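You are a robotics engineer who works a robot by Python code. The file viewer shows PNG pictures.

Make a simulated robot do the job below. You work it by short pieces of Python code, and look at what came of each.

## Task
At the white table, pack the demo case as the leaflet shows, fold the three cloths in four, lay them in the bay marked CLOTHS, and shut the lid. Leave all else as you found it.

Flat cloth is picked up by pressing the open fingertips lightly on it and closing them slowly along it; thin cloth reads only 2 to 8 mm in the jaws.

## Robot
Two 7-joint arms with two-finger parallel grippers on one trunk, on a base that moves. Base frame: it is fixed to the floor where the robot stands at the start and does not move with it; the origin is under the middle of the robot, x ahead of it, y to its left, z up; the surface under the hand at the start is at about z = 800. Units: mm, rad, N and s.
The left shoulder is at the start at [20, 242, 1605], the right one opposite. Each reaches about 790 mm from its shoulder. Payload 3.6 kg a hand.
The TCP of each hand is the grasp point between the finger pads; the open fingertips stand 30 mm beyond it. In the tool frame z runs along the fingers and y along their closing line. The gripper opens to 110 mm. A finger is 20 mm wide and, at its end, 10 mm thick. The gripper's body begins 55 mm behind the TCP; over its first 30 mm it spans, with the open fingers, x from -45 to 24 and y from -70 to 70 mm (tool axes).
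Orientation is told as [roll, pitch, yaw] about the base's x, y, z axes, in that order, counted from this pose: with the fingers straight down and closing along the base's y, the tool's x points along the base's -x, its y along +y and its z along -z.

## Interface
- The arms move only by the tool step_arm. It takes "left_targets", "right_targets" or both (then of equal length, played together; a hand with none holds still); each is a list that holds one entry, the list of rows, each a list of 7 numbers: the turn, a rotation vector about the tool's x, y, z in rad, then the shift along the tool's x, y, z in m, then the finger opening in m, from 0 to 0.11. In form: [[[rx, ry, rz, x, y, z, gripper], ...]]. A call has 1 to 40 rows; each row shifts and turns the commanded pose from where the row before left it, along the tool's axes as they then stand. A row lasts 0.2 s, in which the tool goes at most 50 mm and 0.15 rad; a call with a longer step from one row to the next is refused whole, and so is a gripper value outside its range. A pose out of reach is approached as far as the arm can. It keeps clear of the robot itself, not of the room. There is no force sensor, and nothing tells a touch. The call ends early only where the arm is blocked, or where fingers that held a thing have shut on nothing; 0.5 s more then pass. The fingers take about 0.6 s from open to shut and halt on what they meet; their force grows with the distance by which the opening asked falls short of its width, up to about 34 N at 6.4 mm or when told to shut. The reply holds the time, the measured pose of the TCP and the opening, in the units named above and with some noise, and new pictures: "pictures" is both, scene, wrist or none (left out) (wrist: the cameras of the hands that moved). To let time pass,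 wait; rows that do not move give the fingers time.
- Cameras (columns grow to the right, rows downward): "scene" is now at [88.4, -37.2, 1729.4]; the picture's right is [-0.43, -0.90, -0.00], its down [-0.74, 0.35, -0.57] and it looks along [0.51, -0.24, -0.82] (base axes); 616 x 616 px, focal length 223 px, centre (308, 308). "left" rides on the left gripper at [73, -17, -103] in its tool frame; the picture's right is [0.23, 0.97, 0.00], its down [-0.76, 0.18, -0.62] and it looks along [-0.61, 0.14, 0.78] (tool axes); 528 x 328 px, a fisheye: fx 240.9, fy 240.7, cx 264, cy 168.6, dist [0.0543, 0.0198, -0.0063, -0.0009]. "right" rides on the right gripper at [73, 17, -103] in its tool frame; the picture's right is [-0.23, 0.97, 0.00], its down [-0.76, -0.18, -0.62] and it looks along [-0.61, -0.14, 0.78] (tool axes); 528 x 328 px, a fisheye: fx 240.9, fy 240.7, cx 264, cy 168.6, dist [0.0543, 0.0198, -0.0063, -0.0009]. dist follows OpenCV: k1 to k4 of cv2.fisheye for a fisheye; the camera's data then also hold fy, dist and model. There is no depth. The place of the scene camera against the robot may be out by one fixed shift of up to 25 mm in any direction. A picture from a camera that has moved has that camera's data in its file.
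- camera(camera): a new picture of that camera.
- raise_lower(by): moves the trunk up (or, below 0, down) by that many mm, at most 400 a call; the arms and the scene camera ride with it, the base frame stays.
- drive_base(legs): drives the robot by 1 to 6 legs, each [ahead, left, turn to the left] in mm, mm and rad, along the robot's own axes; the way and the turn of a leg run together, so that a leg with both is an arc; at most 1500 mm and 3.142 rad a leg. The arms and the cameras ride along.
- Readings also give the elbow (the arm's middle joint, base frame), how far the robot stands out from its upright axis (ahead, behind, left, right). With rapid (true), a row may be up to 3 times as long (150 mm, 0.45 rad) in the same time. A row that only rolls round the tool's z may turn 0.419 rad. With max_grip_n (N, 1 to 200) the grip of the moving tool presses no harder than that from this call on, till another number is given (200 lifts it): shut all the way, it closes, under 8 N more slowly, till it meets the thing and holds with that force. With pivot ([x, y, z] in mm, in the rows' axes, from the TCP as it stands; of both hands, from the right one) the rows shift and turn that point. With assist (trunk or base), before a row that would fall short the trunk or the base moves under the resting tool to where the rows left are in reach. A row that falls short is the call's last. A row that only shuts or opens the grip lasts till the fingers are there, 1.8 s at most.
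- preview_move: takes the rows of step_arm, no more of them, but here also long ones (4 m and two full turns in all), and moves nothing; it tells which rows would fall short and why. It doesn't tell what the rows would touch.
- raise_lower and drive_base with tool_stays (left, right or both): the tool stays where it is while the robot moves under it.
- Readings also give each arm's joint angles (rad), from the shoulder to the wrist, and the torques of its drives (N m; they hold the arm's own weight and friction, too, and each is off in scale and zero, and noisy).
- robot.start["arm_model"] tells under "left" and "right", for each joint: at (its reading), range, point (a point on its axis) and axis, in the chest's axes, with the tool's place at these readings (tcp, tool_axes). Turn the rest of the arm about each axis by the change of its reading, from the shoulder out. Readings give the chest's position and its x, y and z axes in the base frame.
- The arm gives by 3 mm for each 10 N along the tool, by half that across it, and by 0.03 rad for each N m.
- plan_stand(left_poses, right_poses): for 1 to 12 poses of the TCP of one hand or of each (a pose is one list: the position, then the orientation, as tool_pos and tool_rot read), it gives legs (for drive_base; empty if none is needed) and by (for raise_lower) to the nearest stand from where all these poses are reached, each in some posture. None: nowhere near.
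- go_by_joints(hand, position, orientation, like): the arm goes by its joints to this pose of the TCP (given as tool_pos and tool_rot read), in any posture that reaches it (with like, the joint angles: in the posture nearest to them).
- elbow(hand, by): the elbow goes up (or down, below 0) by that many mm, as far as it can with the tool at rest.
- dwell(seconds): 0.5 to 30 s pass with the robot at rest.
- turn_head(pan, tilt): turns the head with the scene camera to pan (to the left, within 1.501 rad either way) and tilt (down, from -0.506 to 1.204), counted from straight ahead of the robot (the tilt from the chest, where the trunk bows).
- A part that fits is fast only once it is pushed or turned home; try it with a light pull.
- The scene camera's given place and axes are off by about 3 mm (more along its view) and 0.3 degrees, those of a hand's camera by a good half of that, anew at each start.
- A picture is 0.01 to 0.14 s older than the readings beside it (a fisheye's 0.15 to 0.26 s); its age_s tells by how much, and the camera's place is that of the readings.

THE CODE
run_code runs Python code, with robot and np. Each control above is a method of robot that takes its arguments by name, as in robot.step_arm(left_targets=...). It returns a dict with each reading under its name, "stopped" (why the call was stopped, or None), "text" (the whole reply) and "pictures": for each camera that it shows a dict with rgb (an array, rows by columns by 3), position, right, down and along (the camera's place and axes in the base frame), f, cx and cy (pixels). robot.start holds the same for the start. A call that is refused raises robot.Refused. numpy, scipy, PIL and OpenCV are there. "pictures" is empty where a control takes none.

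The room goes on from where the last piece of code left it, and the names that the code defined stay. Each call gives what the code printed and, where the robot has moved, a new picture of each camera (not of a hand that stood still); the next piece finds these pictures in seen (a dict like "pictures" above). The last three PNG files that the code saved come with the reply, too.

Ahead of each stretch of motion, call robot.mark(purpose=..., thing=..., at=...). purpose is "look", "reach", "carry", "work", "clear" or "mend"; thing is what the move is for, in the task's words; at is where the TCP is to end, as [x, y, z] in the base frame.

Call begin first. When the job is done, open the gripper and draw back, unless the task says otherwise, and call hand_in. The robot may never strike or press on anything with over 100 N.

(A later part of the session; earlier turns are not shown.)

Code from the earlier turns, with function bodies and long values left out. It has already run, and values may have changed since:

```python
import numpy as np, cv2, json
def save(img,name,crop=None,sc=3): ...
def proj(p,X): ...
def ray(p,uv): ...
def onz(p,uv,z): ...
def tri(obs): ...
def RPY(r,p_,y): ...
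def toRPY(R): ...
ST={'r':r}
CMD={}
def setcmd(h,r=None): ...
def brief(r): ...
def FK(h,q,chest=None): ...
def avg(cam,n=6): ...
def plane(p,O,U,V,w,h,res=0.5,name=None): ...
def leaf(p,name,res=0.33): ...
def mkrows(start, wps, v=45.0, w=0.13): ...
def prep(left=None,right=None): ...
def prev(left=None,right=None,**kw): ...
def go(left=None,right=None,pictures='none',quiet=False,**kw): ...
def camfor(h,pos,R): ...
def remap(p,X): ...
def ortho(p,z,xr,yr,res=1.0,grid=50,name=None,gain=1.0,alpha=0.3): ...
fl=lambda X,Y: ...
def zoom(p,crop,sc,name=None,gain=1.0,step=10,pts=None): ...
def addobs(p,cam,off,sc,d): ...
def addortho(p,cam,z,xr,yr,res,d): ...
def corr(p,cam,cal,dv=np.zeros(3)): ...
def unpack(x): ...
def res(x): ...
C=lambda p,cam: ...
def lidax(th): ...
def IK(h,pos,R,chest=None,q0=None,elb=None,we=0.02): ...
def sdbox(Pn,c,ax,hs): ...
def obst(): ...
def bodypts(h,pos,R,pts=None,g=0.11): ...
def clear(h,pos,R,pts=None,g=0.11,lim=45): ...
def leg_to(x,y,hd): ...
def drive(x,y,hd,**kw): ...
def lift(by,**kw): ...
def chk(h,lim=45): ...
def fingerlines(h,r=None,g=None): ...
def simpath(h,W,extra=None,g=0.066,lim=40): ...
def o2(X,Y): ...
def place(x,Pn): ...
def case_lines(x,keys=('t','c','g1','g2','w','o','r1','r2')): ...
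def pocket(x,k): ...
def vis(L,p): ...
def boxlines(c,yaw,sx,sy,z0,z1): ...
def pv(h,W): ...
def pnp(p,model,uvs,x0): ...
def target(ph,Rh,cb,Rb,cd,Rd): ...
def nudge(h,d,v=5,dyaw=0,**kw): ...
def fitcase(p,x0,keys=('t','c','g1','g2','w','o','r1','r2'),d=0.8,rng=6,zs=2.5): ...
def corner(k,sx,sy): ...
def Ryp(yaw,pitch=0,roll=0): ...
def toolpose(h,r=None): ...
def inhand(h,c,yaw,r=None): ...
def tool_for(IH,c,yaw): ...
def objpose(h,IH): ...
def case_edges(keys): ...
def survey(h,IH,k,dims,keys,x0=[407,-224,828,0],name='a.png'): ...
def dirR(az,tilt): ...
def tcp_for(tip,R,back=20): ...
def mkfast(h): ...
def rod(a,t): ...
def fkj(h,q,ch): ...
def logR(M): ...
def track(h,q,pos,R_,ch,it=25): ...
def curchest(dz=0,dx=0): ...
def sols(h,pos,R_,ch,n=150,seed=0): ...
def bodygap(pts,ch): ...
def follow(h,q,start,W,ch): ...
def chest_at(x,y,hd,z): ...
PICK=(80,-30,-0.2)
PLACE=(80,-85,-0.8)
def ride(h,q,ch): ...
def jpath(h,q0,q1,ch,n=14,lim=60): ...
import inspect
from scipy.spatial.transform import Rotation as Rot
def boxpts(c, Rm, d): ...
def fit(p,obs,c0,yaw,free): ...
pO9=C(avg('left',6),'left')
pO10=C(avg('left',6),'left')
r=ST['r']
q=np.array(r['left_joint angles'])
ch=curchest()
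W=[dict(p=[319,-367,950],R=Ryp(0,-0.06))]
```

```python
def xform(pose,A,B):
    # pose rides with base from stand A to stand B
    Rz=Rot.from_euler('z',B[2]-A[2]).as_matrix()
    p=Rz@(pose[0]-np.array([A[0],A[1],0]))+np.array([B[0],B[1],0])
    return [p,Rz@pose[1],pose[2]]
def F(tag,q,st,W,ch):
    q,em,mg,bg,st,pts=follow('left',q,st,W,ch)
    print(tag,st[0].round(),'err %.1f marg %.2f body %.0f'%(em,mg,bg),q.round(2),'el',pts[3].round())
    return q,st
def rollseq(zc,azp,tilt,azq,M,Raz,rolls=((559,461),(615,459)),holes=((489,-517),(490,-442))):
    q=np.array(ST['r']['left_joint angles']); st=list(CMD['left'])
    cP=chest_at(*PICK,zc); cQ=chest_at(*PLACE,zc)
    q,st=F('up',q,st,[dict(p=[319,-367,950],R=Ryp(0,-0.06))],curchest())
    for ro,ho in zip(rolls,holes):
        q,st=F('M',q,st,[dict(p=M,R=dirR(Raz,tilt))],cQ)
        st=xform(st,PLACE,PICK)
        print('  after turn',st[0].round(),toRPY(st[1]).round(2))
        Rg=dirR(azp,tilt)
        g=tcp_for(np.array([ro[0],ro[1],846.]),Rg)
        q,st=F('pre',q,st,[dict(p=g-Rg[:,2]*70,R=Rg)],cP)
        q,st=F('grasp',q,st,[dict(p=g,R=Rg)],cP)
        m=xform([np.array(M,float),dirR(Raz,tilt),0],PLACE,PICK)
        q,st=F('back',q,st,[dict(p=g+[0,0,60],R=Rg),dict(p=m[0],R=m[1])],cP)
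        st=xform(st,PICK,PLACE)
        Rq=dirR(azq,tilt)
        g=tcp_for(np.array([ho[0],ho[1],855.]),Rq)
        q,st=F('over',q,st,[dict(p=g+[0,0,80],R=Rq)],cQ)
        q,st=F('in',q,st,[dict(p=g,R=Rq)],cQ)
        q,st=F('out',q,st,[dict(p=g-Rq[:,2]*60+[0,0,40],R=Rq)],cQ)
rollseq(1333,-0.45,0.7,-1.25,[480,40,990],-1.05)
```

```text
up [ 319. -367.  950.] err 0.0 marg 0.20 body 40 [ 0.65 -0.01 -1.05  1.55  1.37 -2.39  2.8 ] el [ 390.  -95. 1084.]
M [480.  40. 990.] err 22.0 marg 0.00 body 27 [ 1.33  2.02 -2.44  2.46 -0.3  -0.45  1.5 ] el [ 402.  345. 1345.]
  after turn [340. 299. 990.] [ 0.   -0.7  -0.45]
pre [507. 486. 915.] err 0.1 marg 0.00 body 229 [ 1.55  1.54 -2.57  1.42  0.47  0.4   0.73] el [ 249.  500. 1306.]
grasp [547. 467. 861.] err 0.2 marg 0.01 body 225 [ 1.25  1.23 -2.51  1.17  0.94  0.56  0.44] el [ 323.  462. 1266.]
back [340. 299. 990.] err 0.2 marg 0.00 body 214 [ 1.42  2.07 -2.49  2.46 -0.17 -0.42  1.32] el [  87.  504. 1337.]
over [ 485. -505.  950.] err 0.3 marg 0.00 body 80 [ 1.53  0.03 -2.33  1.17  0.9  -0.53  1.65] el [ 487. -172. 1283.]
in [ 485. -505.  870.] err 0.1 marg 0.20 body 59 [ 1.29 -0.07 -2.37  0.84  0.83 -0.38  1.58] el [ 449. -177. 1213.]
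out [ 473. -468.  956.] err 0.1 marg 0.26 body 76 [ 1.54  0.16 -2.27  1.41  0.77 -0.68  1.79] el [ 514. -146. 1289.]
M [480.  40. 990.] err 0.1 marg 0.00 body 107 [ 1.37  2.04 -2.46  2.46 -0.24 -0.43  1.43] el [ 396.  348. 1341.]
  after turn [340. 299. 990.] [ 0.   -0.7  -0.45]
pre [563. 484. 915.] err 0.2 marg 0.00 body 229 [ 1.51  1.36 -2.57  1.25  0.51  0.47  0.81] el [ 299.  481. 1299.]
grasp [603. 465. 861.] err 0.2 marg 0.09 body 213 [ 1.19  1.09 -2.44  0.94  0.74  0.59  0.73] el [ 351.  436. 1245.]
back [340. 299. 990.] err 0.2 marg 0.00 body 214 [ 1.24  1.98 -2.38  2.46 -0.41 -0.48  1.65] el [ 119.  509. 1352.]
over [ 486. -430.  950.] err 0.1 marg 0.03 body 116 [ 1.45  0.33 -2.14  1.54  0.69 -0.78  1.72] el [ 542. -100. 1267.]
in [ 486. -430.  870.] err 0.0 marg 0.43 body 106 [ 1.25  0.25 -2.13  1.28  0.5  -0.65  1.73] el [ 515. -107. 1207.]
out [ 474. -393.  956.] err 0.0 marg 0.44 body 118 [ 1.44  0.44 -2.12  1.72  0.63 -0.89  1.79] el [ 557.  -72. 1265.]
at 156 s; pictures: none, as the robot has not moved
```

```python
def rollseq1(stand,zc,azp,tilt,azq,Ms,rolls=((559,461),(615,459)),holes=((489,-517),(490,-442))):
    q=np.array(ST['r']['left_joint angles']); st=list(CMD['left'])
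    c=chest_at(*stand,zc)
    q,st=F('up',q,st,[dict(p=[319,-367,950],R=Ryp(0,-0.06))],curchest())
    st=xform(st,PLACE,stand); st[0][2]+=0
    for ro,ho in zip(rolls,holes):
        for M,az,t in Ms:
            q,st=F('M',q,st,[dict(p=M,R=dirR(az,t))],c)
        Rg=dirR(azp,tilt)
        g=tcp_for(np.array([ro[0],ro[1],846.]),Rg)
        q,st=F('pre',q,st,[dict(p=g-Rg[:,2]*70,R=Rg)],c)
        q,st=F('grasp',q,st,[dict(p=g,R=Rg)],c)
        q,st=F('lift',q,st,[dict(p=g+[-20,10,70],R=Rg)],c)
        for M,az,t in Ms[::-1]:
            q,st=F('M',q,st,[dict(p=M,R=dirR(az,t))],c)
        Rq=dirR(azq,tilt)
        g=tcp_for(np.array([ho[0],ho[1],855.]),Rq)
        q,st=F('over',q,st,[dict(p=g+[0,0,80],R=Rq)],c)
        q,st=F('in',q,st,[dict(p=g,R=Rq)],c)
        q,st=F('out',q,st,[dict(p=g-Rq[:,2]*60+[0,0,40],R=Rq)],c)
rollseq1(PLACE,1280,-0.45,0.7,-1.25,[([510,-100,945],-0.9,0.5),([520,250,940],-0.5,0.5)])
print(robot.start['arm_model']['left'])
```

```text
up [ 319. -367.  950.] err 0.0 marg 0.20 body 40 [ 0.65 -0.01 -1.05  1.55  1.37 -2.39  2.8 ] el [ 390.  -95. 1084.]
M [ 510. -100.  945.] err 0.1 marg 0.00 body 74 [ 0.5   1.4  -1.17  2.48  0.73 -1.26  1.59] el [ 533.  231. 1212.]
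M [520. 250. 940.] err 6.5 marg 0.00 body 158 [ 1.03  2.31 -2.25  2.16 -0.95 -0.15  2.43] el [ 343.  344. 1375.]
pre [507. 486. 915.] err 0.1 marg 0.00 body 169 [ 1.7   2.52 -2.42  1.07 -0.46  0.99  0.98] el [ 259.  361. 1242.]
grasp [547. 467. 861.] err 0.0 marg 0.02 body 179 [ 1.92  2.43 -2.54  0.93 -0.48  0.93  1.  ] el [ 294.  353. 1195.]
lift [527. 477. 931.] err 0.0 marg 0.07 body 177 [ 1.64  2.5  -2.38  1.14 -0.43  0.93  1.04] el [ 266.  363. 1258.]
M [520. 250. 940.] err 0.1 marg 0.02 body 172 [ 1.14  2.37 -2.27  2.16 -0.2  -0.08  1.6 ] el [ 320.  351. 1364.]
M [ 510. -100.  945.] err 6.4 marg 0.00 body 141 [ 1.39  1.39 -2.11  2.48  0.66 -1.19  1.74] el [ 554.  208. 1244.]
over [ 485. -505.  950.] err 0.0 marg 0.08 body 106 [ 1.46  0.23 -1.91  1.36  0.99 -0.86  1.39] el [ 528. -136. 1211.]
in [ 485. -505.  870.] err 0.0 marg 0.55 body 90 [ 1.29  0.15 -1.94  1.14  0.83 -0.71  1.37] el [ 500. -144. 1161.]
out [ 473. -468.  956.] err 0.0 marg 0.62 body 103 [ 1.45  0.33 -1.89  1.58  0.91 -0.97  1.52] el [ 546. -109. 1212.]
M [ 510. -100.  945.] err 0.0 marg 0.03 body 123 [ 1.39  1.39 -2.11  2.48  0.66 -1.19  1.74] el [ 554.  208. 1244.]
M [520. 250. 940.] err 6.4 marg 0.00 body 158 [ 1.18  2.4  -2.27  2.16  0.38 -0.09  1.  ] el [ 309.  353. 1358.]
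pre [563. 484. 915.] err 0.1 marg 0.00 body 190 [ 1.69  2.32 -2.56  0.96 -0.2   0.98  0.93] el [ 318.  361. 1246.]
grasp [603. 465. 861.] err 0.1 marg 0.00 body 196 [ 2.06  2.31 -2.57  0.76 -0.58  0.98  1.09] el [ 337.  343. 1176.]
lift [583. 475. 931.] err 0.1 marg 0.11 body 191 [ 1.72  2.38 -2.36  1.03 -0.52  0.94  1.16] el [ 303.  362. 1242.]
M [520. 250. 940.] err 0.2 marg 0.09 body 180 [ 1.13  2.36 -2.26  2.16 -0.33 -0.09  1.74] el [ 322.  350. 1365.]
M [ 510. -100.  945.] err 6.4 marg 0.00 body 141 [ 1.26  1.4  -1.98  2.48  0.67 -1.2   1.72] el [ 551.  213. 1239.]
over [ 486. -430.  950.] err 0.0 marg 0.08 body 126 [ 1.38  0.47 -1.82  1.71  0.85 -1.02  1.49] el [ 563.  -68. 1196.]
in [ 486. -430.  870.] err 0.0 marg 0.72 body 127 [ 1.22  0.4  -1.85  1.51  0.65 -0.87  1.49] el [ 541.  -74. 1149.]
out [ 474. -393.  956.] err 0.0 marg 0.63 body 136 [ 1.36  0.56 -1.82  1.88  0.81 -1.11  1.57] el [ 573.  -40. 1194.]
{'at': [0.36111, -0.12235, -0.79116, 1.45595, 0.98122, -2.25741, 1.63712], 'range': [[-1.15192, 2.96706], [-0.40143, 2.56563], [-2.56563, 2.56563], [0.03491, 2.51327], [-2.86234, 2.86234], [-2.86234, 2.86234], [-3.00197, 3.00197]], 'point': [[19.6, 174.0, 0.2], [19.6, 242.1, 0.2], [52.5, 230.6, -86.7], [147.4, 183.3, -279.8], [216.5, 116.2, -287.4], [346.4, -23.8, -244.1], [346.5, -23.4, -299.1]], 'axis': [[0.0, -1.0, 0.0002], [0.9354, 0.0001, 0.3535], [-0.3509, 0.1223, 0.9284], [-0.6956, -0.6978, -0.171], [-0.663, 0.7151, -0.2213], [-0.8656, 0.051, 0.4981], [-0.0029, -0.0081, 1.0]], 'slides': [False, False, False, False, False, False, False], 'tcp': [346.9, -22.3, -434.1], 'tool_axes': [[-1.0, -0.0028, -0.003], [-0.0028, 1.0, 0.0081], [0.0029, 0.0081, -1.0]]}
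at 156 s; pictures: none, as the robot has not moved
```

```python
import itertools,time
def seqscore(stand,zc,azp,tilt,azq,Ms,verbose=False):
    q=np.array([0.65,-0.01,-1.05,1.55,1.37,-2.39,2.8]); st=[np.array([319,-367,950.]),Ryp(0,-0.06),0.03]
    c=chest_at(*stand,zc)
    # ride with base / trunk
    p,Rq,pts,J=fkj('left',q,c); st=[p,Rq,0.03]
    E=0;MG=9;BG=999
    def G(W):
        nonlocal q,st,E,MG,BG
        q,em,mg,bg,st,pts=follow('left',q,st,W,c); E=max(E,em); BG=min(BG,bg)
        rg=np.array(robot.start['arm_model']['left']['range']); m=np.minimum(q-rg[:,0],rg[:,1]-q).min(); MG=min(MG,m)
        if verbose: print(st[0].round(),'err %.1f'%em,q.round(2),pts[3].round())
    for ro,ho in zip(((559,461),(615,459)),((489,-517),(490,-442))):
        for M,az,t in Ms: G([dict(p=M,R=dirR(az,t))])
        Rg=dirR(azp,tilt); g=tcp_for(np.array([ro[0],ro[1],846.]),Rg)
        G([dict(p=g-Rg[:,2]*70,R=Rg)]); G([dict(p=g,R=Rg)]); G([dict(p=g+[-20,10,70],R=Rg)])
        for M,az,t in Ms[::-1]: G([dict(p=M,R=dirR(az,t))])
        Rq=dirR(azq,tilt); g=tcp_for(np.array([ho[0],ho[1],855.]),Rq)
        G([dict(p=g+[0,0,80],R=Rq)]); G([dict(p=g,R=Rq)]); G([dict(p=g-Rq[:,2]*60+[0,0,40],R=Rq)])
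    return E,MG,BG
Ms=[([500,-100,945],-0.9,0.4),([510,250,940],-0.5,0.4)]
t=time.time()
for stand,zc in itertools.product([PLACE,(80,-85,-0.6),(40,-100,-0.6),(80,-120,-0.5),(40,-120,-0.7)],(1280,1333)):
    print(stand,zc,np.round(seqscore(stand,zc,-0.45,0.7,-1.25,Ms),2))
print(time.time()-t)
```

```text
(80, -85, -0.8) 1280 [171.82   0.    62.92]
(80, -85, -0.8) 1333 [257.63   0.     1.63]
(80, -85, -0.6) 1280 [277.42   0.    57.21]
(80, -85, -0.6) 1333 [ 98.36   0.   -11.57]
(40, -100, -0.6) 1280 [261.83   0.    58.94]
(40, -100, -0.6) 1333 [572.34   0.    58.95]
(80, -120, -0.5) 1280 [286.6    0.    55.55]
(80, -120, -0.5) 1333 [89.79  0.   -2.46]
(40, -120, -0.7) 1280 [660.85   0.    61.69]
(40, -120, -0.7) 1333 [417.35   0.    44.11]
2.7528321743011475
at 156 s; pictures: none, as the robot has not moved
```

```python
def trip(ro,ho,azp,tilt,azq,Ms,first=[]):
    Rg=dirR(azp,tilt); g=tcp_for(np.array([ro[0],ro[1],846.]),Rg)
    Rq=dirR(azq,tilt); g2=tcp_for(np.array([ho[0],ho[1],855.]),Rq)
    W=first+[dict(p=M,R=dirR(az,t)) for M,az,t in Ms]+[dict(p=g-Rg[:,2]*70,R=Rg),dict(p=g,R=Rg),dict(p=g+[-20,10,70],R=Rg)]+[dict(p=M,R=dirR(az,t)) for M,az,t in Ms[::-1]]+[dict(p=g2+[0,0,80],R=Rq),dict(p=g2,R=Rq)]
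    for w in W: w.update(n=1)
    return W
up=[dict(p=[319,-367,950],R=Ryp(0,-0.06))]
for Ms in ([([510,-100,945],-0.9,0.5),([520,250,940],-0.5,0.5)],[([510,-100,945],-0.9,0.7),([530,250,930],-0.5,0.7)],[([500,-100,945],-0.6,0.3),([500,250,930],-0.3,0.3)]):
    W=trip((559,461),(489,-517),-0.45,0.7,-1.25,Ms,up)
    print(pv('left',W))
```

```text
(10, 'every row is in reach')
(10, 'left hand would fall short: row 4, 5, 6, 7, 8, 9, 10 (row 4: joint 3, 7 at its end (1 is at the shoulder); short by 239.0 mm and 0.052 rad; another posture of the arm reaches the last pose; with assist the robot looks for a place ')
(10, 'every row is in reach')
at 156 s; pictures: scene
```

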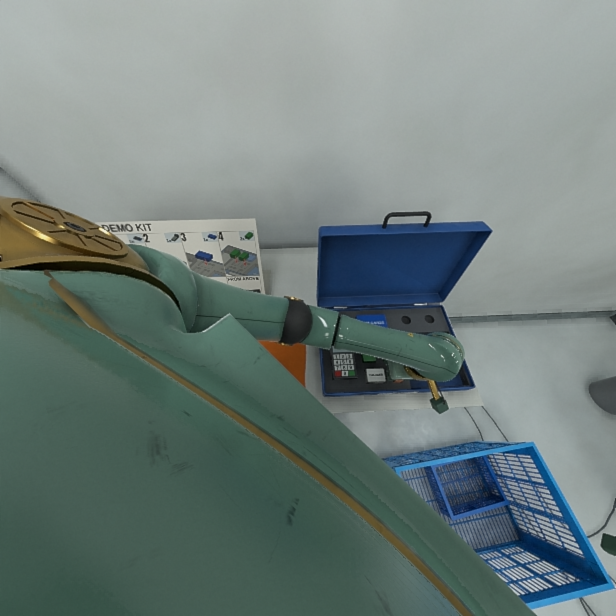

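```python
for tilt in (0.3,0.4,0.5):
  for Ms in ([([510,-100,945],-0.9,0.4),([520,250,940],-0.5,0.4)],[([500,-100,945],-0.6,0.3),([500,250,930],-0.3,0.3)]):
    for ro,ho in (((559,461),(489,-517)),((615,459),(490,-442))):
        W=trip(ro,ho,-0.45,tilt,-1.2,Ms,up)
        print(tilt,Ms[0][1:],ro,pv('left',W))
for tilt in (0.3,0.4,0.5,0.6):
    for ro in ((559,461),(615,459)):
        for az in (-0.2,-0.45,-0.7):
            Rg=dirR(az,tilt); g=tcp_for(np.array([ro[0],ro[1],846.]),Rg)
            print(tilt,ro,az,clear('left',g,Rg,g=0.04,lim=60))
```

```text
0.3 (-0.9, 0.4) (559, 461) (10, 'left hand would fall short: row 10 (row 10: the arm is stretched; short by 35.0 mm and 0.0 rad; the last pose is in reach with the trunk moved by -150.0 mm; with assist the robot looks for a place from which the rows are in reach)')
0.3 (-0.9, 0.4) (615, 459) (10, 'left hand would fall short: row 8, 9, 10 (row 8: joint 2, 7 at its end (1 is at the shoulder); short by 297.0 mm and 0.332 rad; another posture of the arm reaches the last pose; with assist the robot looks for a place from which t')
0.3 (-0.6, 0.3) (559, 461) (10, 'left hand would fall short: row 10 (row 10: the arm is stretched; short by 34.0 mm and 0.0 rad; the last pose is in reach with the trunk moved by -150.0 mm; with assist the robot looks for a place from which the rows are in reach)')
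0.3 (-0.6, 0.3) (615, 459) (10, 'left hand would fall short: row 7, 8, 9, 10 (row 7: joint 2, 7 at its end (1 is at the shoulder); short by 43.0 mm and 0.035 rad; another posture of the arm reaches the last pose; with assist the robot looks for a place from which')
0.4 (-0.9, 0.4) (559, 461) (10, 'every row is in reach')
0.4 (-0.9, 0.4) (615, 459) (10, 'left hand would fall short: row 8, 9, 10 (row 8: joint 2, 7 at its end (1 is at the shoulder); short by 297.0 mm and 0.332 rad; another posture of the arm reaches the last pose; with assist the robot looks for a place from which t')
0.4 (-0.6, 0.3) (559, 461) (10, 'every row is in reach')
0.4 (-0.6, 0.3) (615, 459) (10, 'left hand would fall short: row 7, 8, 9, 10 (row 7: joint 2, 7 at its end (1 is at the shoulder); short by 45.0 mm and 0.035 rad; another posture of the arm reaches the last pose; with assist the robot looks for a place from which')
0.5 (-0.9, 0.4) (559, 461) (10, 'every row is in reach')
0.5 (-0.9, 0.4) (615, 459) (10, 'every row is in reach')
0.5 (-0.6, 0.3) (559, 461) (10, 'every row is in reach')
0.5 (-0.6, 0.3) (615, 459) (10, 'every row is in reach')
0.3 (559, 461) -0.2 [(6, 'fing', 'leaf'), (33, 'fing', 'table'), (42, 'body', 'leaf')]
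0.3 (559, 461) -0.45 [(10, 'fing', 'leaf'), (33, 'fing', 'table'), (42, 'body', 'leaf')]
0.3 (559, 461) -0.7 [(15, 'fing', 'leaf'), (33, 'fing', 'table'), (42, 'body', 'leaf')]
0.3 (615, 459) -0.2 [(-11, 'fing', 'leaf'), (-7, 'body', 'leaf'), (30, 'wrist', 'leaf'), (33, 'fing', 'table')]
0.3 (615, 459) -0.45 [(-9, 'fing', 'leaf'), (2, 'body', 'leaf'), (33, 'fing', 'table'), (33, 'wrist', 'leaf')]
0.3 (615, 459) -0.7 [(-6, 'fing', 'leaf'), (11, 'body', 'leaf'), (33, 'fing', 'table'), (34, 'wrist', 'leaf')]
0.4 (559, 461) -0.2 [(6, 'fing', 'leaf'), (33, 'fing', 'table'), (51, 'body', 'leaf')]
0.4 (559, 461) -0.45 [(10, 'fing', 'leaf'), (33, 'fing', 'table'), (50, 'body', 'leaf')]
0.4 (559, 461) -0.7 [(15, 'fing', 'leaf'), (33, 'fing', 'table'), (51, 'body', 'leaf')]
0.4 (615, 459) -0.2 [(-11, 'fing', 'leaf'), (1, 'body', 'leaf'), (33, 'fing', 'table'), (40, 'wrist', 'leaf')]
0.4 (615, 459) -0.45 [(-8, 'fing', 'leaf'), (9, 'body', 'leaf'), (33, 'fing', 'table'), (43, 'wrist', 'leaf')]
0.4 (615, 459) -0.7 [(-6, 'fing', 'leaf'), (17, 'body', 'leaf'), (33, 'fing', 'table'), (45, 'wrist', 'leaf')]
0.5 (559, 461) -0.2 [(6, 'fing', 'leaf'), (32, 'fing', 'table'), (59, 'body', 'leaf')]
0.5 (559, 461) -0.45 [(10, 'fing', 'leaf'), (32, 'fing', 'table'), (58, 'body', 'leaf')]
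0.5 (559, 461) -0.7 [(15, 'fing', 'leaf'), (32, 'fing', 'table'), (59, 'body', 'leaf')]
0.5 (615, 459) -0.2 [(-10, 'fing', 'leaf'), (9, 'body', 'leaf'), (32, 'fing', 'table'), (49, 'wrist', 'leaf')]
0.5 (615, 459) -0.45 [(-7, 'fing', 'leaf'), (17, 'body', 'leaf'), (32, 'fing', 'table'), (53, 'wrist', 'leaf')]
0.5 (615, 459) -0.7 [(-7, 'fing', 'leaf'), (23, 'body', 'leaf'), (32, 'fing', 'table'), (56, 'wrist', 'leaf')]
0.6 (559, 461) -0.2 [(6, 'fing', 'leaf'), (32, 'fing', 'table')]
0.6 (559, 461) -0.45 [(10, 'fing', 'leaf'), (32, 'fing', 'table')]
0.6 (559, 461) -0.7 [(15, 'fing', 'leaf'), (32, 'fing', 'table')]
0.6 (615, 459) -0.2 [(-10, 'fing', 'leaf'), (17, 'body', 'leaf'), (32, 'fing', 'table'), (57, 'wrist', 'leaf')]
0.6 (615, 459) -0.45 [(-6, 'fing', 'leaf'), (24, 'body', 'leaf'), (32, 'fing', 'table')]
0.6 (615, 459) -0.7 [(-7, 'fing', 'leaf'), (29, 'body', 'leaf'), (32, 'fing', 'table')]
at 156 s; pictures: scene
```

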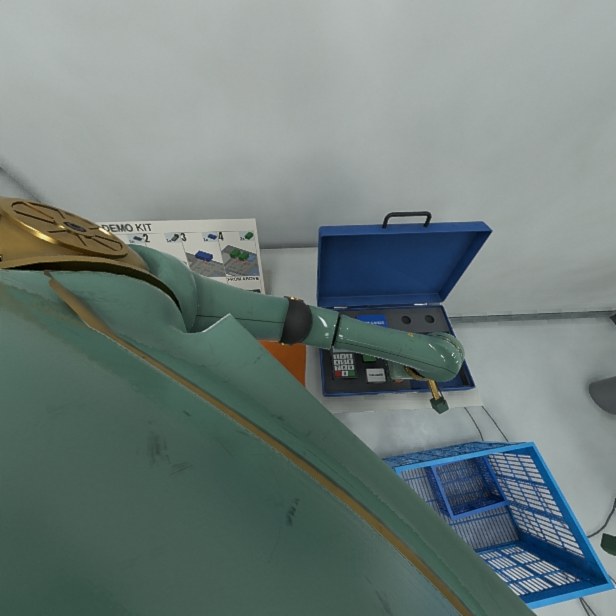

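```python
RgA=dirR(-0.45,0.5); gA=tcp_for(np.array([559,461,846.]),RgA)
W=[dict(p=[319.4,-367.2,890],R=Ryp(0,-0.06),v=20),dict(p=[345,-320,945],R=dirR(-0.15,0.12),v=45,g=0.044),
   dict(p=[490,-100,945],R=dirR(-0.6,0.3),v=48),dict(p=[500,250,935],R=dirR(-0.3,0.3),v=48),dict(p=gA-RgA[:,2]*65,R=RgA,v=45)]
print(pv('left',W))
simpath('left',W,g=0.044,lim=45)
```

```text
(24, 'every row is in reach')
[ 319. -367.  875.] 0.0 [ 0.6 -0.  -1.1  1.4  1.1 -2.   2.5] [ 385.  -88. 1077.] [(7, 'fing', 'case'), (45, 'fing', 'table')]
[ 319. -367.  890.] 0.0 [ 0.6 -0.  -1.1  1.4  1.2 -2.1  2.6] [ 387.  -89. 1078.] [(21, 'fing', 'case')]
[ 332. -344.  918.] 0.0 [ 0.6  0.1 -1.1  1.6  1.3 -2.2  2.7] [ 406.  -69. 1077.] []
[ 345. -320.  945.] 0.0 [ 0.6  0.2 -1.1  1.8  1.4 -2.4  2.7] [ 428.  -52. 1081.] []
[ 369. -283.  945.] 0.0 [ 0.6  0.3 -1.1  1.9  1.4 -2.4  2.6] [ 450.  -13. 1080.] []
[ 393. -247.  945.] 0.0 [ 0.6  0.5 -1.1  2.   1.3 -2.3  2.5] [ 469.   30. 1084.] []
[ 418. -210.  945.] 0.0 [ 0.5  0.6 -1.1  2.1  1.3 -2.2  2.4] [ 485.   74. 1096.] []
[ 442. -173.  945.] 0.0 [ 0.5  0.8 -1.1  2.2  1.2 -2.1  2.2] [ 499.  120. 1117.] []
[ 466. -137.  945.] 0.0 [ 0.4  0.9 -1.   2.3  1.1 -1.9  2. ] [ 510.  165. 1147.] []
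[ 490. -100.  945.] 0.0 [ 0.4  1.1 -1.   2.3  1.  -1.6  1.8] [ 516.  205. 1187.] []
[491. -56. 944.] 0.0 [ 0.3  1.3 -1.   2.4  0.9 -1.5  1.9] [ 516.  236. 1224.] []
[492. -12. 942.] 0.0 [ 0.2  1.4 -1.1  2.4  0.7 -1.3  1.9] [ 514.  257. 1267.] []
[494.  31. 941.] 0.0 [ 0.1  1.6 -1.1  2.4  0.6 -1.1  2. ] [ 513.  269. 1309.] []
[495.  75. 940.] 0.0 [ 0.1  1.7 -1.2  2.4  0.4 -1.   2.1] [ 510.  273. 1344.] []
[496. 119. 939.] 0.0 [ 0.1  1.8 -1.4  2.4  0.1 -0.8  2.3] [ 506.  274. 1370.] []
[498. 162. 938.] 0.0 [ 0.1  1.8 -1.5  2.3 -0.1 -0.7  2.4] [ 500.  276. 1387.] []
[499. 206. 936.] 0.0 [ 0.1  1.9 -1.7  2.2 -0.3 -0.6  2.6] [ 492.  281. 1398.] []
[500. 250. 935.] 0.0 [ 0.2  1.9 -1.8  2.1 -0.6 -0.6  2.8] [ 484.  287. 1403.] []
[504. 288. 933.] 0.0 [ 0.5  1.9 -2.1  2.  -0.9 -0.5  3. ] [ 460.  307. 1401.] []
[507. 326. 930.] 0.1 [ 1.1  2.1 -2.4  1.9 -1.3 -0.2  3. ] [ 378.  352. 1389.] []
[511. 364. 928.] 0.0 [ 1.5  2.4 -2.4  1.7 -1.2  0.3  2.3] [ 274.  374. 1337.] []
[515. 402. 925.] 0.0 [ 1.6  2.5 -2.4  1.5 -1.2  0.5  2. ] [ 249.  371. 1304.] []
[519. 441. 923.] 0.0 [ 1.8  2.6 -2.3  1.3 -1.1  0.7  1.7] [ 246.  367. 1277.] []
[522. 479. 921.] 0.0 [ 1.9  2.5 -2.3  1.1 -1.1  0.9  1.4] [ 261.  363. 1253.] []
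at 156 s; pictures: scene
```

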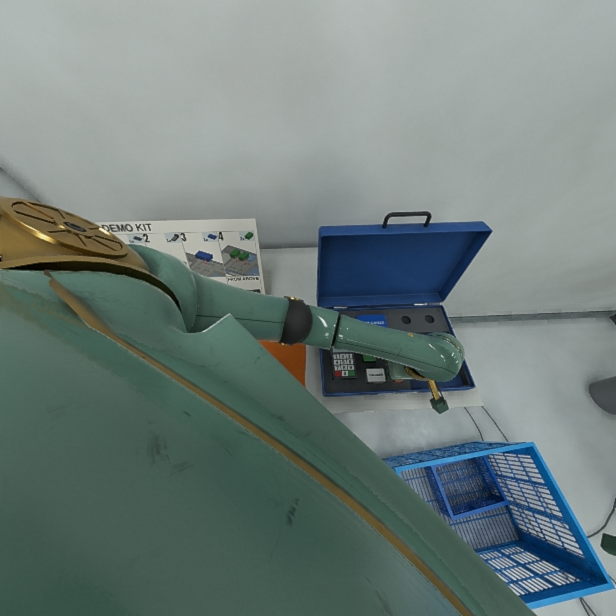

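```python
def smooth(h,W,q=None,st=None,ch=None):
    q=np.array(ST['r'][h+'_joint angles']) if q is None else q
    st=list(CMD[h]) if st is None else st
    ch=curchest() if ch is None else ch
    rows,ps=mkrows(st,W)[:2]
    rg=np.array(robot.start['arm_model'][h]['range'])
    mx=0;mg=9;E=0;tot=0;bg=999
    for P in ps:
        q2,e,pts=track(h,q,P[0],P[1],ch)
        mx=max(mx,np.abs(q2-q).max()); tot+=np.abs(q2-q).sum(); q=q2; E=max(E,e); mg=min(mg,np.minimum(q-rg[:,0],rg[:,1]-q).min()); bg=min(bg,bodygap(pts,ch))
    return round(mx,2),round(mg,2),round(float(E),1),round(tot,1),q.round(2),round(bg)
res=[]
for a1,t1,a2,t2,a3 in itertools.product((-0.6,-0.9),(0.3,0.5),(-0.3,-0.6,-0.9),(0.1,0.3,0.5),(-0.2,-0.45,-0.7)):
    Rg=dirR(a3,0.5); g=tcp_for(np.array([559,461,846.]),Rg)
    W=[dict(p=[319.4,-367.2,890],R=Ryp(0,-0.06),v=20),dict(p=[345,-320,945],R=dirR(-0.15,0.12),v=45,g=0.044),
       dict(p=[490,-100,945],R=dirR(a1,t1),v=48),dict(p=[505,250,935],R=dirR(a2,t2),v=48),dict(p=g-Rg[:,2]*65,R=Rg,v=45),dict(p=g,R=Rg)]
    res.append((smooth('left',W),(a1,t1,a2,t2,a3)))
res.sort(key=lambda x:x[0][0])
for x in res[:15]: print(x)
```

```text
((np.float64(0.39), np.float64(0.0), 0.3, np.float64(17.7), array([ 1.98,  2.43, -2.56,  1.05, -0.89,  0.58,  1.72]), 39), (-0.9, 0.3, -0.9, 0.1, -0.2))
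((np.float64(0.4), np.float64(0.0), 0.3, np.float64(16.8), array([ 1.98,  2.43, -2.56,  1.05, -0.89,  0.58,  1.72]), 39), (-0.9, 0.5, -0.9, 0.1, -0.2))
((np.float64(0.41), np.float64(0.0), 0.2, np.float64(17.5), array([ 1.98,  2.43, -2.56,  1.05, -0.89,  0.58,  1.72]), 39), (-0.6, 0.3, -0.9, 0.1, -0.2))
((np.float64(0.41), np.float64(0.0), 0.2, np.float64(16.7), array([ 1.98,  2.43, -2.56,  1.05, -0.89,  0.58,  1.72]), 39), (-0.6, 0.5, -0.9, 0.1, -0.2))
((np.float64(0.41), np.float64(0.02), 0.2, np.float64(19.8), array([ 2.08,  2.41, -2.54,  0.86, -0.95,  0.86,  1.34]), 39), (-0.9, 0.3, -0.3, 0.1, -0.45))
((np.float64(0.41), np.float64(0.03), 0.2, np.float64(19.0), array([ 2.08,  2.41, -2.54,  0.86, -0.96,  0.86,  1.34]), 39), (-0.9, 0.5, -0.3, 0.1, -0.45))
((np.float64(0.42), np.float64(0.04), 0.2, np.float64(18.4), array([ 2.08,  2.41, -2.52,  0.86, -0.99,  0.87,  1.35]), 39), (-0.6, 0.5, -0.3, 0.1, -0.45))
((np.float64(0.42), np.float64(0.0), 98.2, np.float64(18.7), array([ 1.64,  2.36, -2.57,  1.52, -2.1 ,  0.13,  3.  ]), 39), (-0.9, 0.5, -0.9, 0.3, -0.7))
((np.float64(0.43), np.float64(0.06), 0.2, np.float64(19.5), array([ 2.09,  2.42, -2.51,  0.86, -1.02,  0.88,  1.36]), 39), (-0.6, 0.3, -0.3, 0.1, -0.45))
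((np.float64(0.44), np.float64(0.0), 0.1, np.float64(20.9), array([ 2.22,  2.34, -2.57,  0.6 , -1.08,  1.17,  0.96]), 39), (-0.9, 0.3, -0.3, 0.1, -0.7))
((np.float64(0.44), np.float64(0.0), 0.1, np.float64(20.0), array([ 2.22,  2.34, -2.57,  0.6 , -1.08,  1.17,  0.96]), 39), (-0.9, 0.5, -0.3, 0.1, -0.7))
((np.float64(0.45), np.float64(0.02), 0.1, np.float64(17.7), array([ 2.  ,  2.46, -2.52,  1.05, -0.99,  0.61,  1.76]), 39), (-0.6, 0.5, -0.3, 0.1, -0.2))
((np.float64(0.45), np.float64(0.0), 0.1, np.float64(19.4), array([ 2.22,  2.34, -2.57,  0.6 , -1.08,  1.17,  0.96]), 39), (-0.6, 0.5, -0.3, 0.1, -0.7))
((np.float64(0.45), np.float64(0.0), 98.2, np.float64(19.3), array([ 1.64,  2.36, -2.57,  1.52, -2.1 ,  0.13,  3.  ]), 39), (-0.6, 0.5, -0.9, 0.3, -0.7))
((np.float64(0.45), np.float64(0.03), 0.1, np.float64(19.0), array([ 1.99,  2.45, -2.54,  1.05, -0.95,  0.6 ,  1.75]), 39), (-0.9, 0.3, -0.3, 0.1, -0.2))
at 156 s; pictures: none, as the robot has not moved
```

```python
def seq2(PK,M,a1,t1,a3,tilt=0.5,verbose=False):
    q=np.array(ST['r']['left_joint angles']); st=list(CMD['left'])
    cP=chest_at(*PK,1333); cQ=chest_at(*PLACE,1333)
    out=[]
    def G(W,c):
        nonlocal q,st
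        s=smooth('left',W,q,st,c); out.append(s[:4]+(s[5],)); q=s[4]; st=[np.array(W[-1]['p'],float),W[-1]['R'],0.04]
        if verbose: print(st[0].round(),s)
    G([dict(p=[319.4,-367.2,890],R=Ryp(0,-0.06),v=20),dict(p=[345,-320,945],R=dirR(-0.15,0.12))],cQ)
    for ro,ho in zip(((559,461),(615,459)),((489,-517),(490,-442))):
        G([dict(p=M,R=dirR(a1,t1))],cQ)
        st=xform(st,PLACE,PK); m=list(st)
        Rg=dirR(a3,tilt); g=tcp_for(np.array([ro[0],ro[1],846.]),Rg)
        G([dict(p=[500,430,935],R=Rg),dict(p=g-Rg[:,2]*65,R=Rg),dict(p=g,R=Rg)],cP)
        G([dict(p=g+[-10,10,40],R=Rg),dict(p=[510,440,945],R=Rg),dict(p=m[0],R=m[1])],cP)
        st=xform(st,PK,PLACE)
        Rq=dirR(-1.2,tilt); g=tcp_for(np.array([ho[0],ho[1],855.]),Rq)
        G([dict(p=g+[0,0,80],R=Rq),dict(p=g,R=Rq)],cQ)
        G([dict(p=g-Rq[:,2]*40+[0,0,50],R=Rq)],cQ)
    o=np.array(out,float)
    return o[:,0].max(),o[:,1].min(),o[:,2].max(),o[:,3].sum().round(1),o[:,4].min()
res=[]
for PK,M,a1,t1 in itertools.product((PICK,(80,-60,-0.35),(80,-30,0.0)),([490,-100,945],[500,-200,945]),(-0.7,-1.05),(0.3,0.5)):
    res.append((seq2(PK,M,a1,t1,-0.45),PK,M,a1,t1))
res.sort(key=lambda x:x[0][0]-x[0][1]+x[0][2])
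for x in res[:10]: print(np.round(x[0],2),x[1:])
seq2(*res[0][1:],-0.45,verbose=True)
```

```text
[ 0.33  0.28  0.3  44.8  39.  ] ((80, -30, 0.0), [500, -200, 945], -1.05, 0.3)
[ 0.37  0.28  0.3  46.8  41.  ] ((80, -30, 0.0), [500, -200, 945], -1.05, 0.5)
[ 0.36  0.2   0.3  48.2  39.  ] ((80, -30, 0.0), [490, -100, 945], -1.05, 0.3)
[ 0.44  0.28  0.3  48.6  40.  ] ((80, -30, 0.0), [500, -200, 945], -0.7, 0.3)
[ 0.39  0.16  0.3  52.8  41.  ] ((80, -30, 0.0), [490, -100, 945], -1.05, 0.5)
[ 0.62  0.28  0.2  51.5  41.  ] ((80, -30, -0.2), [500, -200, 945], -1.05, 0.5)
[ 0.52  0.28  0.3  51.6  41.  ] ((80, -30, 0.0), [500, -200, 945], -0.7, 0.5)
[ 0.49  0.19  0.3  51.5  40.  ] ((80, -30, 0.0), [490, -100, 945], -0.7, 0.3)
[ 0.73  0.28  0.2  55.4  37.  ] ((80, -30, -0.2), [500, -200, 945], -1.05, 0.3)
[ 0.57  0.14  0.3  56.5  41.  ] ((80, -30, 0.0), [490, -100, 945], -0.7, 0.5)
[ 345. -320.  945.] (np.float64(0.19), np.float64(0.28), 0.0, np.float64(1.8), array([ 0.61,  0.17, -1.08,  1.77,  1.39, -2.42,  2.72]), 41)
[ 500. -200.  945.] (np.float64(0.2), np.float64(0.42), 0.0, np.float64(3.8), array([ 0.5 ,  0.87, -0.96,  2.1 ,  1.13, -1.63,  1.26]), 83)
[550. 465. 864.] (np.float64(0.32), np.float64(0.44), 0.3, np.float64(5.9), array([ 0.5 ,  0.98, -0.8 ,  1.05,  1.8 , -0.81, -0.55]), 187)
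[455. 191. 945.] (np.float64(0.33), np.float64(0.42), 0.2, np.float64(5.7), array([ 0.54,  0.89, -1.02,  2.1 ,  1.13, -1.61,  1.27]), 158)
[ 486. -508.  873.] (np.float64(0.24), np.float64(0.31), 0.2, np.float64(4.7), array([ 0.93, -0.09, -1.14,  0.63,  0.84, -0.93,  0.64]), 39)
[ 479. -490.  958.] (np.float64(0.32), np.float64(0.43), 0.2, np.float64(1.6), array([ 0.92,  0.1 , -1.09,  1.16,  0.92, -1.35,  0.91]), 59)
[ 500. -200.  945.] (np.float64(0.2), np.float64(0.42), 0.0, np.float64(3.1), array([ 0.51,  0.88, -0.99,  2.1 ,  1.13, -1.62,  1.27]), 89)
[606. 463. 864.] (np.float64(0.33), np.float64(0.44), 0.3, np.float64(6.9), array([ 0.72,  0.78, -0.79,  0.69,  1.82, -0.94, -0.69]), 175)
[455. 191. 945.] (np.float64(0.33), np.float64(0.42), 0.3, np.float64(6.8), array([ 0.54,  0.89, -1.02,  2.1 ,  1.13, -1.6 ,  1.28]), 158)
[ 487. -433.  873.] (np.float64(0.15), np.float64(0.5), 0.0, np.float64(3.3), array([ 0.76,  0.22, -1.14,  1.19,  0.79, -1.14,  0.86]), 85)
[ 480. -415.  958.] (np.float64(0.2), np.float64(0.68), 0.1, np.float64(1.2), array([ 0.79,  0.33, -1.07,  1.55,  0.94, -1.48,  1.03]), 97)
at 156 s; pictures: none, as the robot has not moved
```

```python
PICK=(80,-30,0.0)
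for M in ([500,-200,945],[470,-200,945],[455,-210,945],[450,-190,945]):
    print(M,clear('left',np.array(M,float),dirR(-1.05,0.3),g=0.044,lim=90), np.round(seq2(PICK,M,-1.05,0.3,-0.45),2))
for ho in ((489,-517),(490,-442)):
    for az in (-1.0,-1.2,-1.4):
        Rq=dirR(az,0.5); g=tcp_for(np.array([ho[0],ho[1],855.]),Rq)
        print(ho,az,clear('left',g,Rq,g=0.04,lim=60))
```

```text
[500, -200, 945] [(-6, 'body', 'lid'), (14, 'fing', 'lid'), (48, 'wrist', 'lid'), (75, 'fing', 'case')] [ 0.33  0.28  0.3  44.8  39.  ]
[470, -200, 945] [(23, 'body', 'lid'), (44, 'fing', 'lid'), (75, 'fing', 'case'), (77, 'wrist', 'lid')] [ 0.36  0.28  0.3  46.   39.  ]
[455, -210, 945] [(38, 'body', 'lid'), (59, 'fing', 'lid'), (75, 'fing', 'case')] [ 0.33  0.28  0.3  46.7  40.  ]
[450, -190, 945] [(43, 'body', 'lid'), (64, 'fing', 'lid'), (75, 'fing', 'case')] [ 0.33  0.28  0.3  47.1  40.  ]
(489, -517) -1.0 [(3, 'fing', 'case'), (6, 'body', 'lid'), (18, 'fing', 'lid'), (41, 'fing', 'table')]
(489, -517) -1.2 [(0, 'body', 'lid'), (3, 'fing', 'case'), (17, 'fing', 'lid'), (41, 'fing', 'table'), (51, 'wrist', 'lid')]
(489, -517) -1.4 [(-3, 'body', 'lid'), (3, 'fing', 'case'), (18, 'fing', 'lid'), (37, 'wrist', 'lid'), (41, 'fing', 'table')]
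(490, -442) -1.0 [(3, 'fing', 'case'), (5, 'body', 'lid'), (17, 'fing', 'lid'), (41, 'fing', 'table')]
(490, -442) -1.2 [(-1, 'body', 'lid'), (3, 'fing', 'case'), (16, 'fing', 'lid'), (41, 'fing', 'table'), (50, 'wrist', 'lid')]
(490, -442) -1.4 [(-4, 'body', 'lid'), (3, 'fing', 'case'), (17, 'fing', 'lid'), (36, 'wrist', 'lid'), (41, 'fing', 'table')]
at 156 s; pictures: none, as the robot has not moved
```

```python
W=[dict(p=[319.4,-367.2,890],R=Ryp(0,-0.06),v=20),dict(p=[345,-335,940],R=dirR(-0.25,0.12),v=45,g=0.044),dict(p=[455,-210,945],R=dirR(-1.05,0.3),v=45,w=0.14)]
print(pv('left',W))
go(left=W)
pH1=C(avg('left',6),'left')
save(pH1['rgb'],'a.png') if False else None
robot.mark(purpose='reach',thing='paper roll',at=[550,465,864])
drive(*PICK)
```

```text
(10, 'every row is in reach')
left [ 454.9 -209.6  944.8] [-0.002 -0.299 -1.05 ] err [-0.1  0.4 -0.2] [-0.     0.002 -0.001] op 44.4 q [ 0.54  0.8  -1.09  2.15  1.09 -1.73  1.43] el [ 513.  115. 1131.]
leg [-21.83  48.99   0.8 ] base [82.4, -30.6, 0.014] [380.0, 330.0, 520.0, 620.0] chest [97.1, -29.4, 1333.3]
left [430.3 153.7 945.1] [-0.002 -0.297 -0.236] op 44.4 q [ 0.55  0.8  -1.09  2.15  1.1  -1.73  1.44] el [ 235.  420. 1131.]
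right [ 368.8 -415.8 1068.4] [0.007 0.004 0.007] op 109.9 q [ 0.46  1.62 -0.73  2.3   1.86 -1.55  1.19] el [ 146. -583. 1339.]
stopped: None t 160.8
at 161 s; pictures: scene, right, left
```

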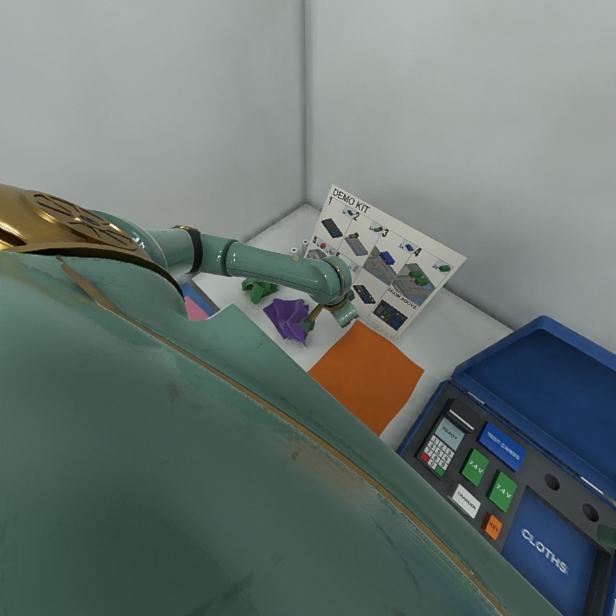

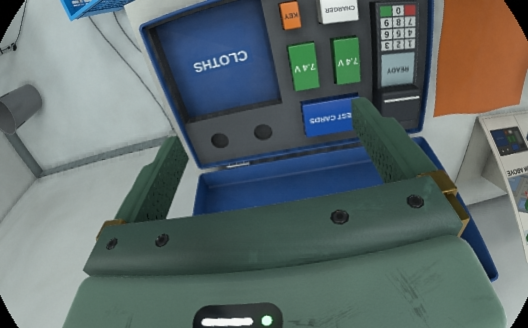

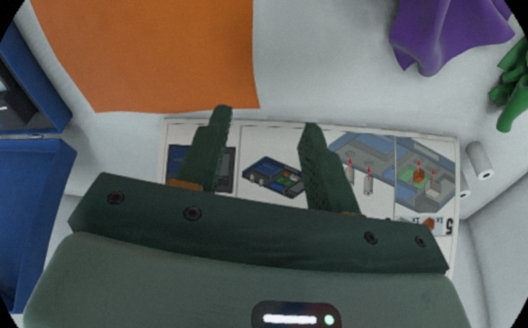

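```python
pR0=C(avg('left',6),'left')
RgA=dirR(-0.45,0.5); gA=tcp_for(np.array([559,461,846.]),RgA)
W=[dict(p=[480,380,940],R=dirR(-0.4,0.45),v=48),dict(p=gA-RgA[:,2]*65,R=RgA,v=40)]
print(pv('left',W)); simpath('left',W,g=0.044,lim=60)
go(left=W)
pR1=C(avg('left',6),'left')
zoom(pR1,(150,20,390,220),5,'a.png',gain=1.2,step=10)
```

```text
(8, 'every row is in reach')
[440. 199. 944.] 0.0 [ 0.5  0.9 -1.   2.1  1.1 -1.5  1.3] [ 216.  451. 1156.] []
[450. 244. 943.] 0.0 [ 0.5  1.1 -1.   2.1  1.1 -1.3  1.1] [ 198.  475. 1183.] []
[460. 289. 942.] 0.0 [ 0.5  1.2 -1.   2.   1.1 -1.1  0.9] [ 183.  492. 1208.] []
[470. 335. 941.] 0.0 [ 0.5  1.3 -1.   1.9  1.2 -0.9  0.6] [ 172.  503. 1229.] []
[480. 380. 940.] 0.0 [ 0.5  1.3 -1.   1.8  1.3 -0.8  0.3] [ 165.  509. 1244.] []
[494. 413. 934.] 0.0 [ 0.5  1.3 -0.9  1.7  1.5 -0.7  0.1] [ 168.  507. 1240.] []
[508. 446. 927.] 0.0 [ 0.5  1.3 -0.9  1.5  1.7 -0.7 -0.2] [ 174.  503. 1232.] []
[522. 479. 921.] 0.0 [ 0.5  1.2 -0.8  1.3  1.8 -0.8 -0.4] [ 183.  496. 1218.] []
left [521.6 479.4 921.3] [ 0.    -0.501 -0.447] err [-0.7  0.7  0.7] [-0.    -0.001  0.003] op 44.4 q [ 0.5   1.21 -0.88  1.32  1.84 -0.79 -0.42] el [ 183.  497. 1221.]
at 163 s; pictures: scene, left, a.png
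```

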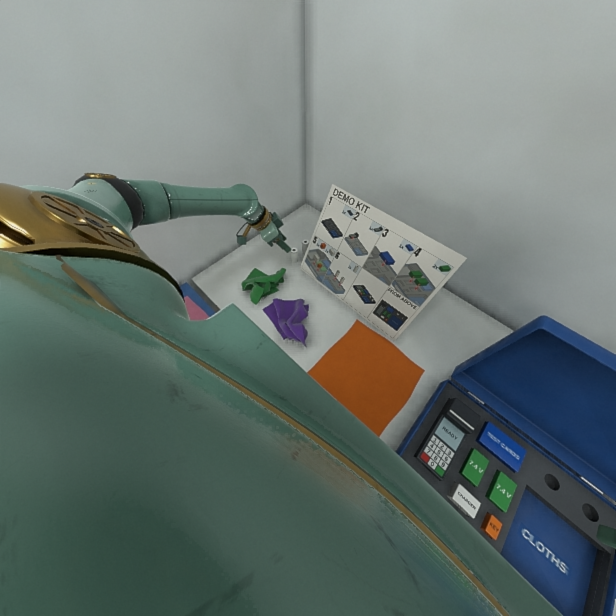

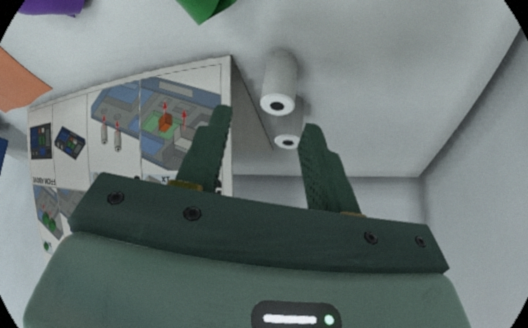

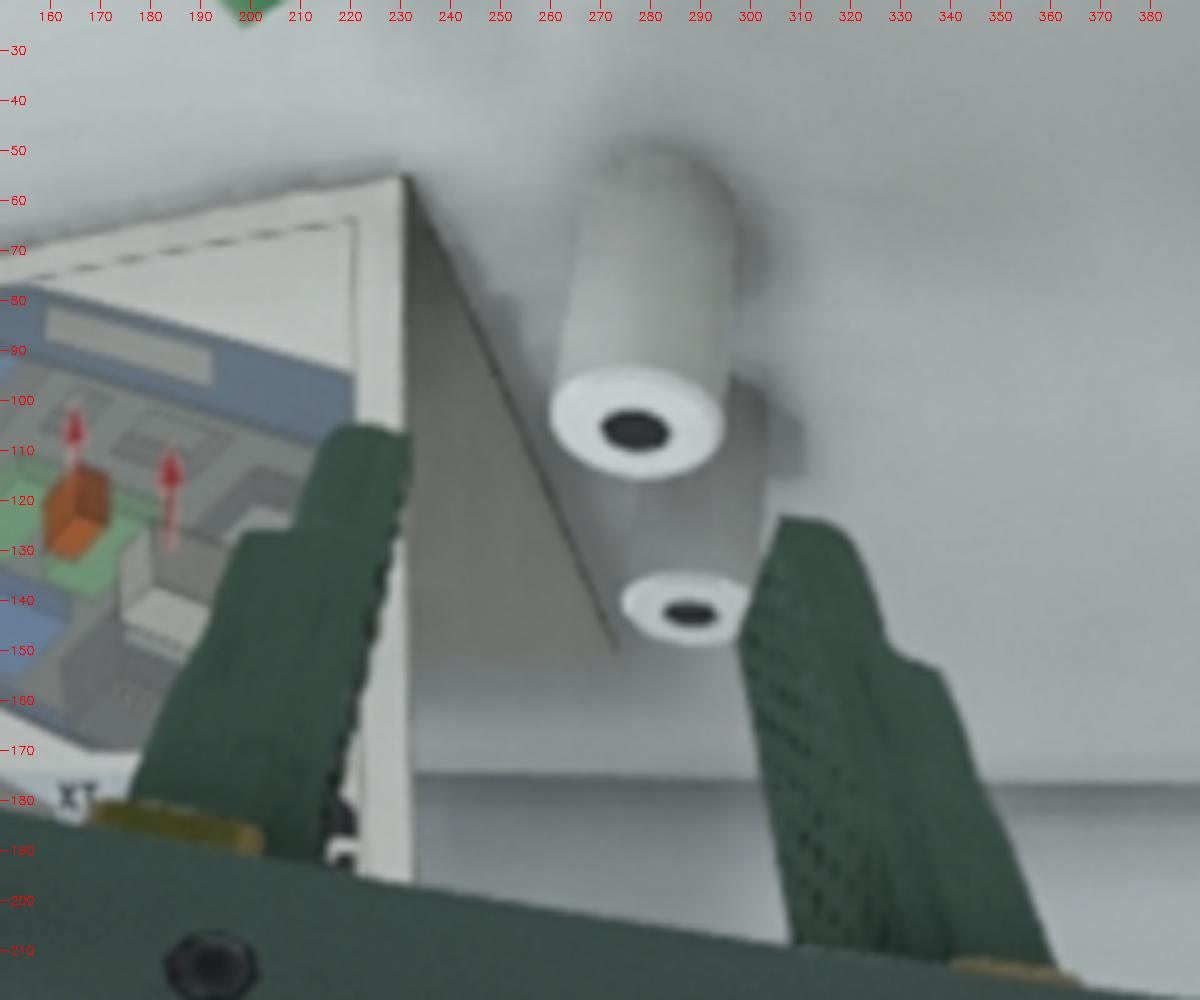

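```python
zoom(pR0,(445,125,515,210),10,'a.png',gain=1.4,step=5)
for z in (855,857,859,861):
    pts=np.array([onz(pR1,u,z) for u in ((260,103),(294.7,106),(277,93.2),(277.5,115.8))])
    print(z,pts.round(1).tolist(),onz(pR1,(277,106),z).round(1),onz(pR1,(288,142.7),z).round(1))
print(onz(pR1,(281,48),800),onz(pR1,(231,55),800),onz(pR1,(273.5,151),800))
ortho(pR1,858,(520,660),(400,520),res=0.2,grid=10,name='b.png')
```

```text
855 [[554.8, 458.2, 855.0], [561.3, 485.2, 855.0], [544.8, 474.2, 855.0], [573.3, 468.7, 855.0]] [560.1 471.  855. ] [619.1 470.1 855. ]
857 [[552.5, 459.1, 857.0], [558.9, 485.7, 857.0], [542.6, 474.9, 857.0], [570.6, 469.4, 857.0]] [557.6 471.7 857. ] [615.7 470.8 857. ]
859 [[550.1, 460.0, 859.0], [556.4, 486.1, 859.0], [540.4, 475.5, 859.0], [567.9, 470.1, 859.0]] [555.2 472.4 859. ] [612.3 471.5 859. ]
861 [[547.8, 460.9, 861.0], [553.9, 486.6, 861.0], [538.3, 476.1, 861.0], [565.3, 470.9, 861.0]] [552.7 473.1 861. ] [608.9 472.2 861. ]
[545.12181054 473.10936354 800.        ] [545.22432578 425.25553876 800.        ] [737.81401806 423.17880509 800.        ]
at 163 s; pictures: a.png, b.png
```

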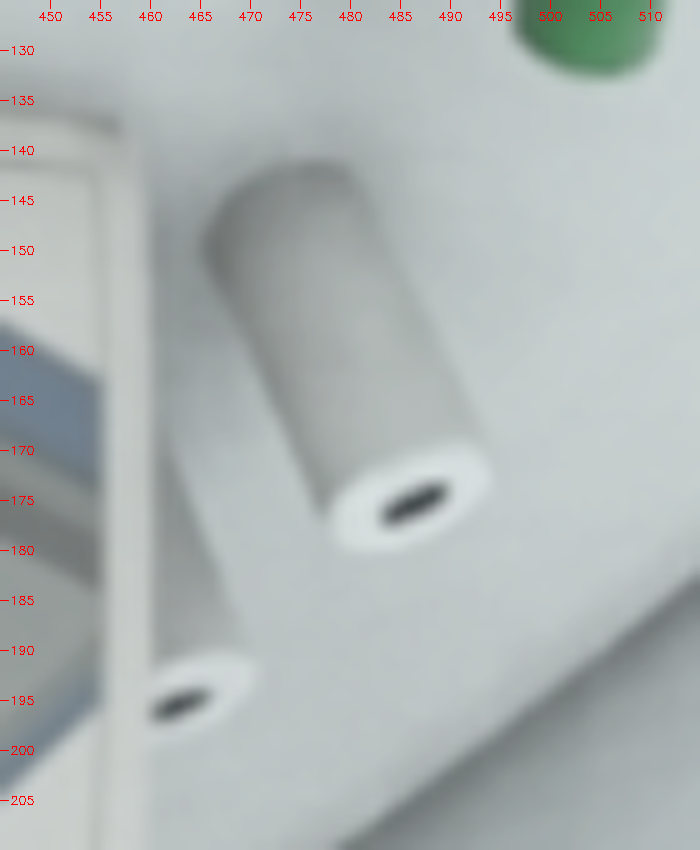

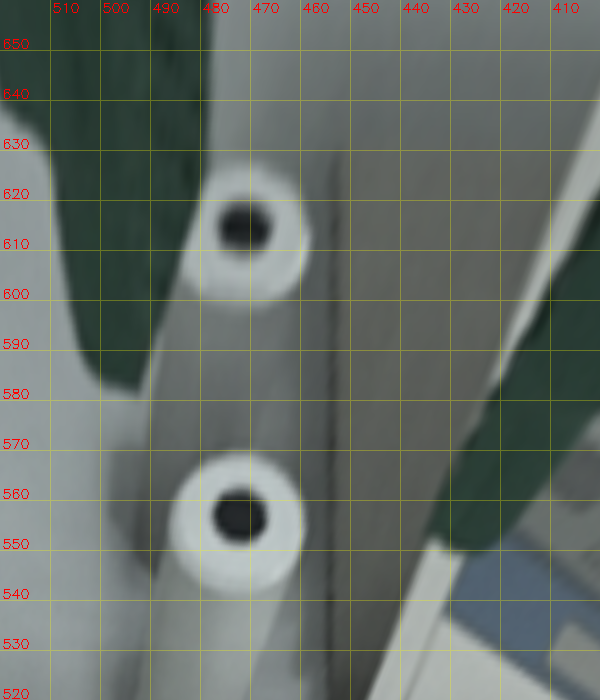

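```python
print(tri([(pR0,(486.4,175.5)),(pR1,(277,106))]),tri([(pR0,(463,195.5)),(pR1,(288,142.7))]))
print(tri([(pR0,(486,175)),(pR1,(277.2,104.8))]))
def cyl(c,r,z0,z1,n=24):
    a=np.linspace(0,2*np.pi,n+1)
    return [np.stack([c[0]+r*np.cos(a),c[1]+r*np.sin(a),np.full_like(a,z)],1) for z in (z0,z1)]
L=cyl((557.3,471.8),13.6,800,856)
print(type(vis(L,pR1)))
zoom(pR1,(230,30,330,160),8,'a.png',gain=1.2,step=10,pts=vis(L,pR1))
```

```text
(array([563.6, 470. , 852.4]), [np.float64(0.2), np.float64(0.2)]) (array([623.9, 469.1, 852.2]), [np.float64(0.0), np.float64(0.0)])
(array([563.8, 470.1, 851.1]), [np.float64(0.4), np.float64(0.4)])
<class 'list'>
at 163 s; pictures: a.png
```

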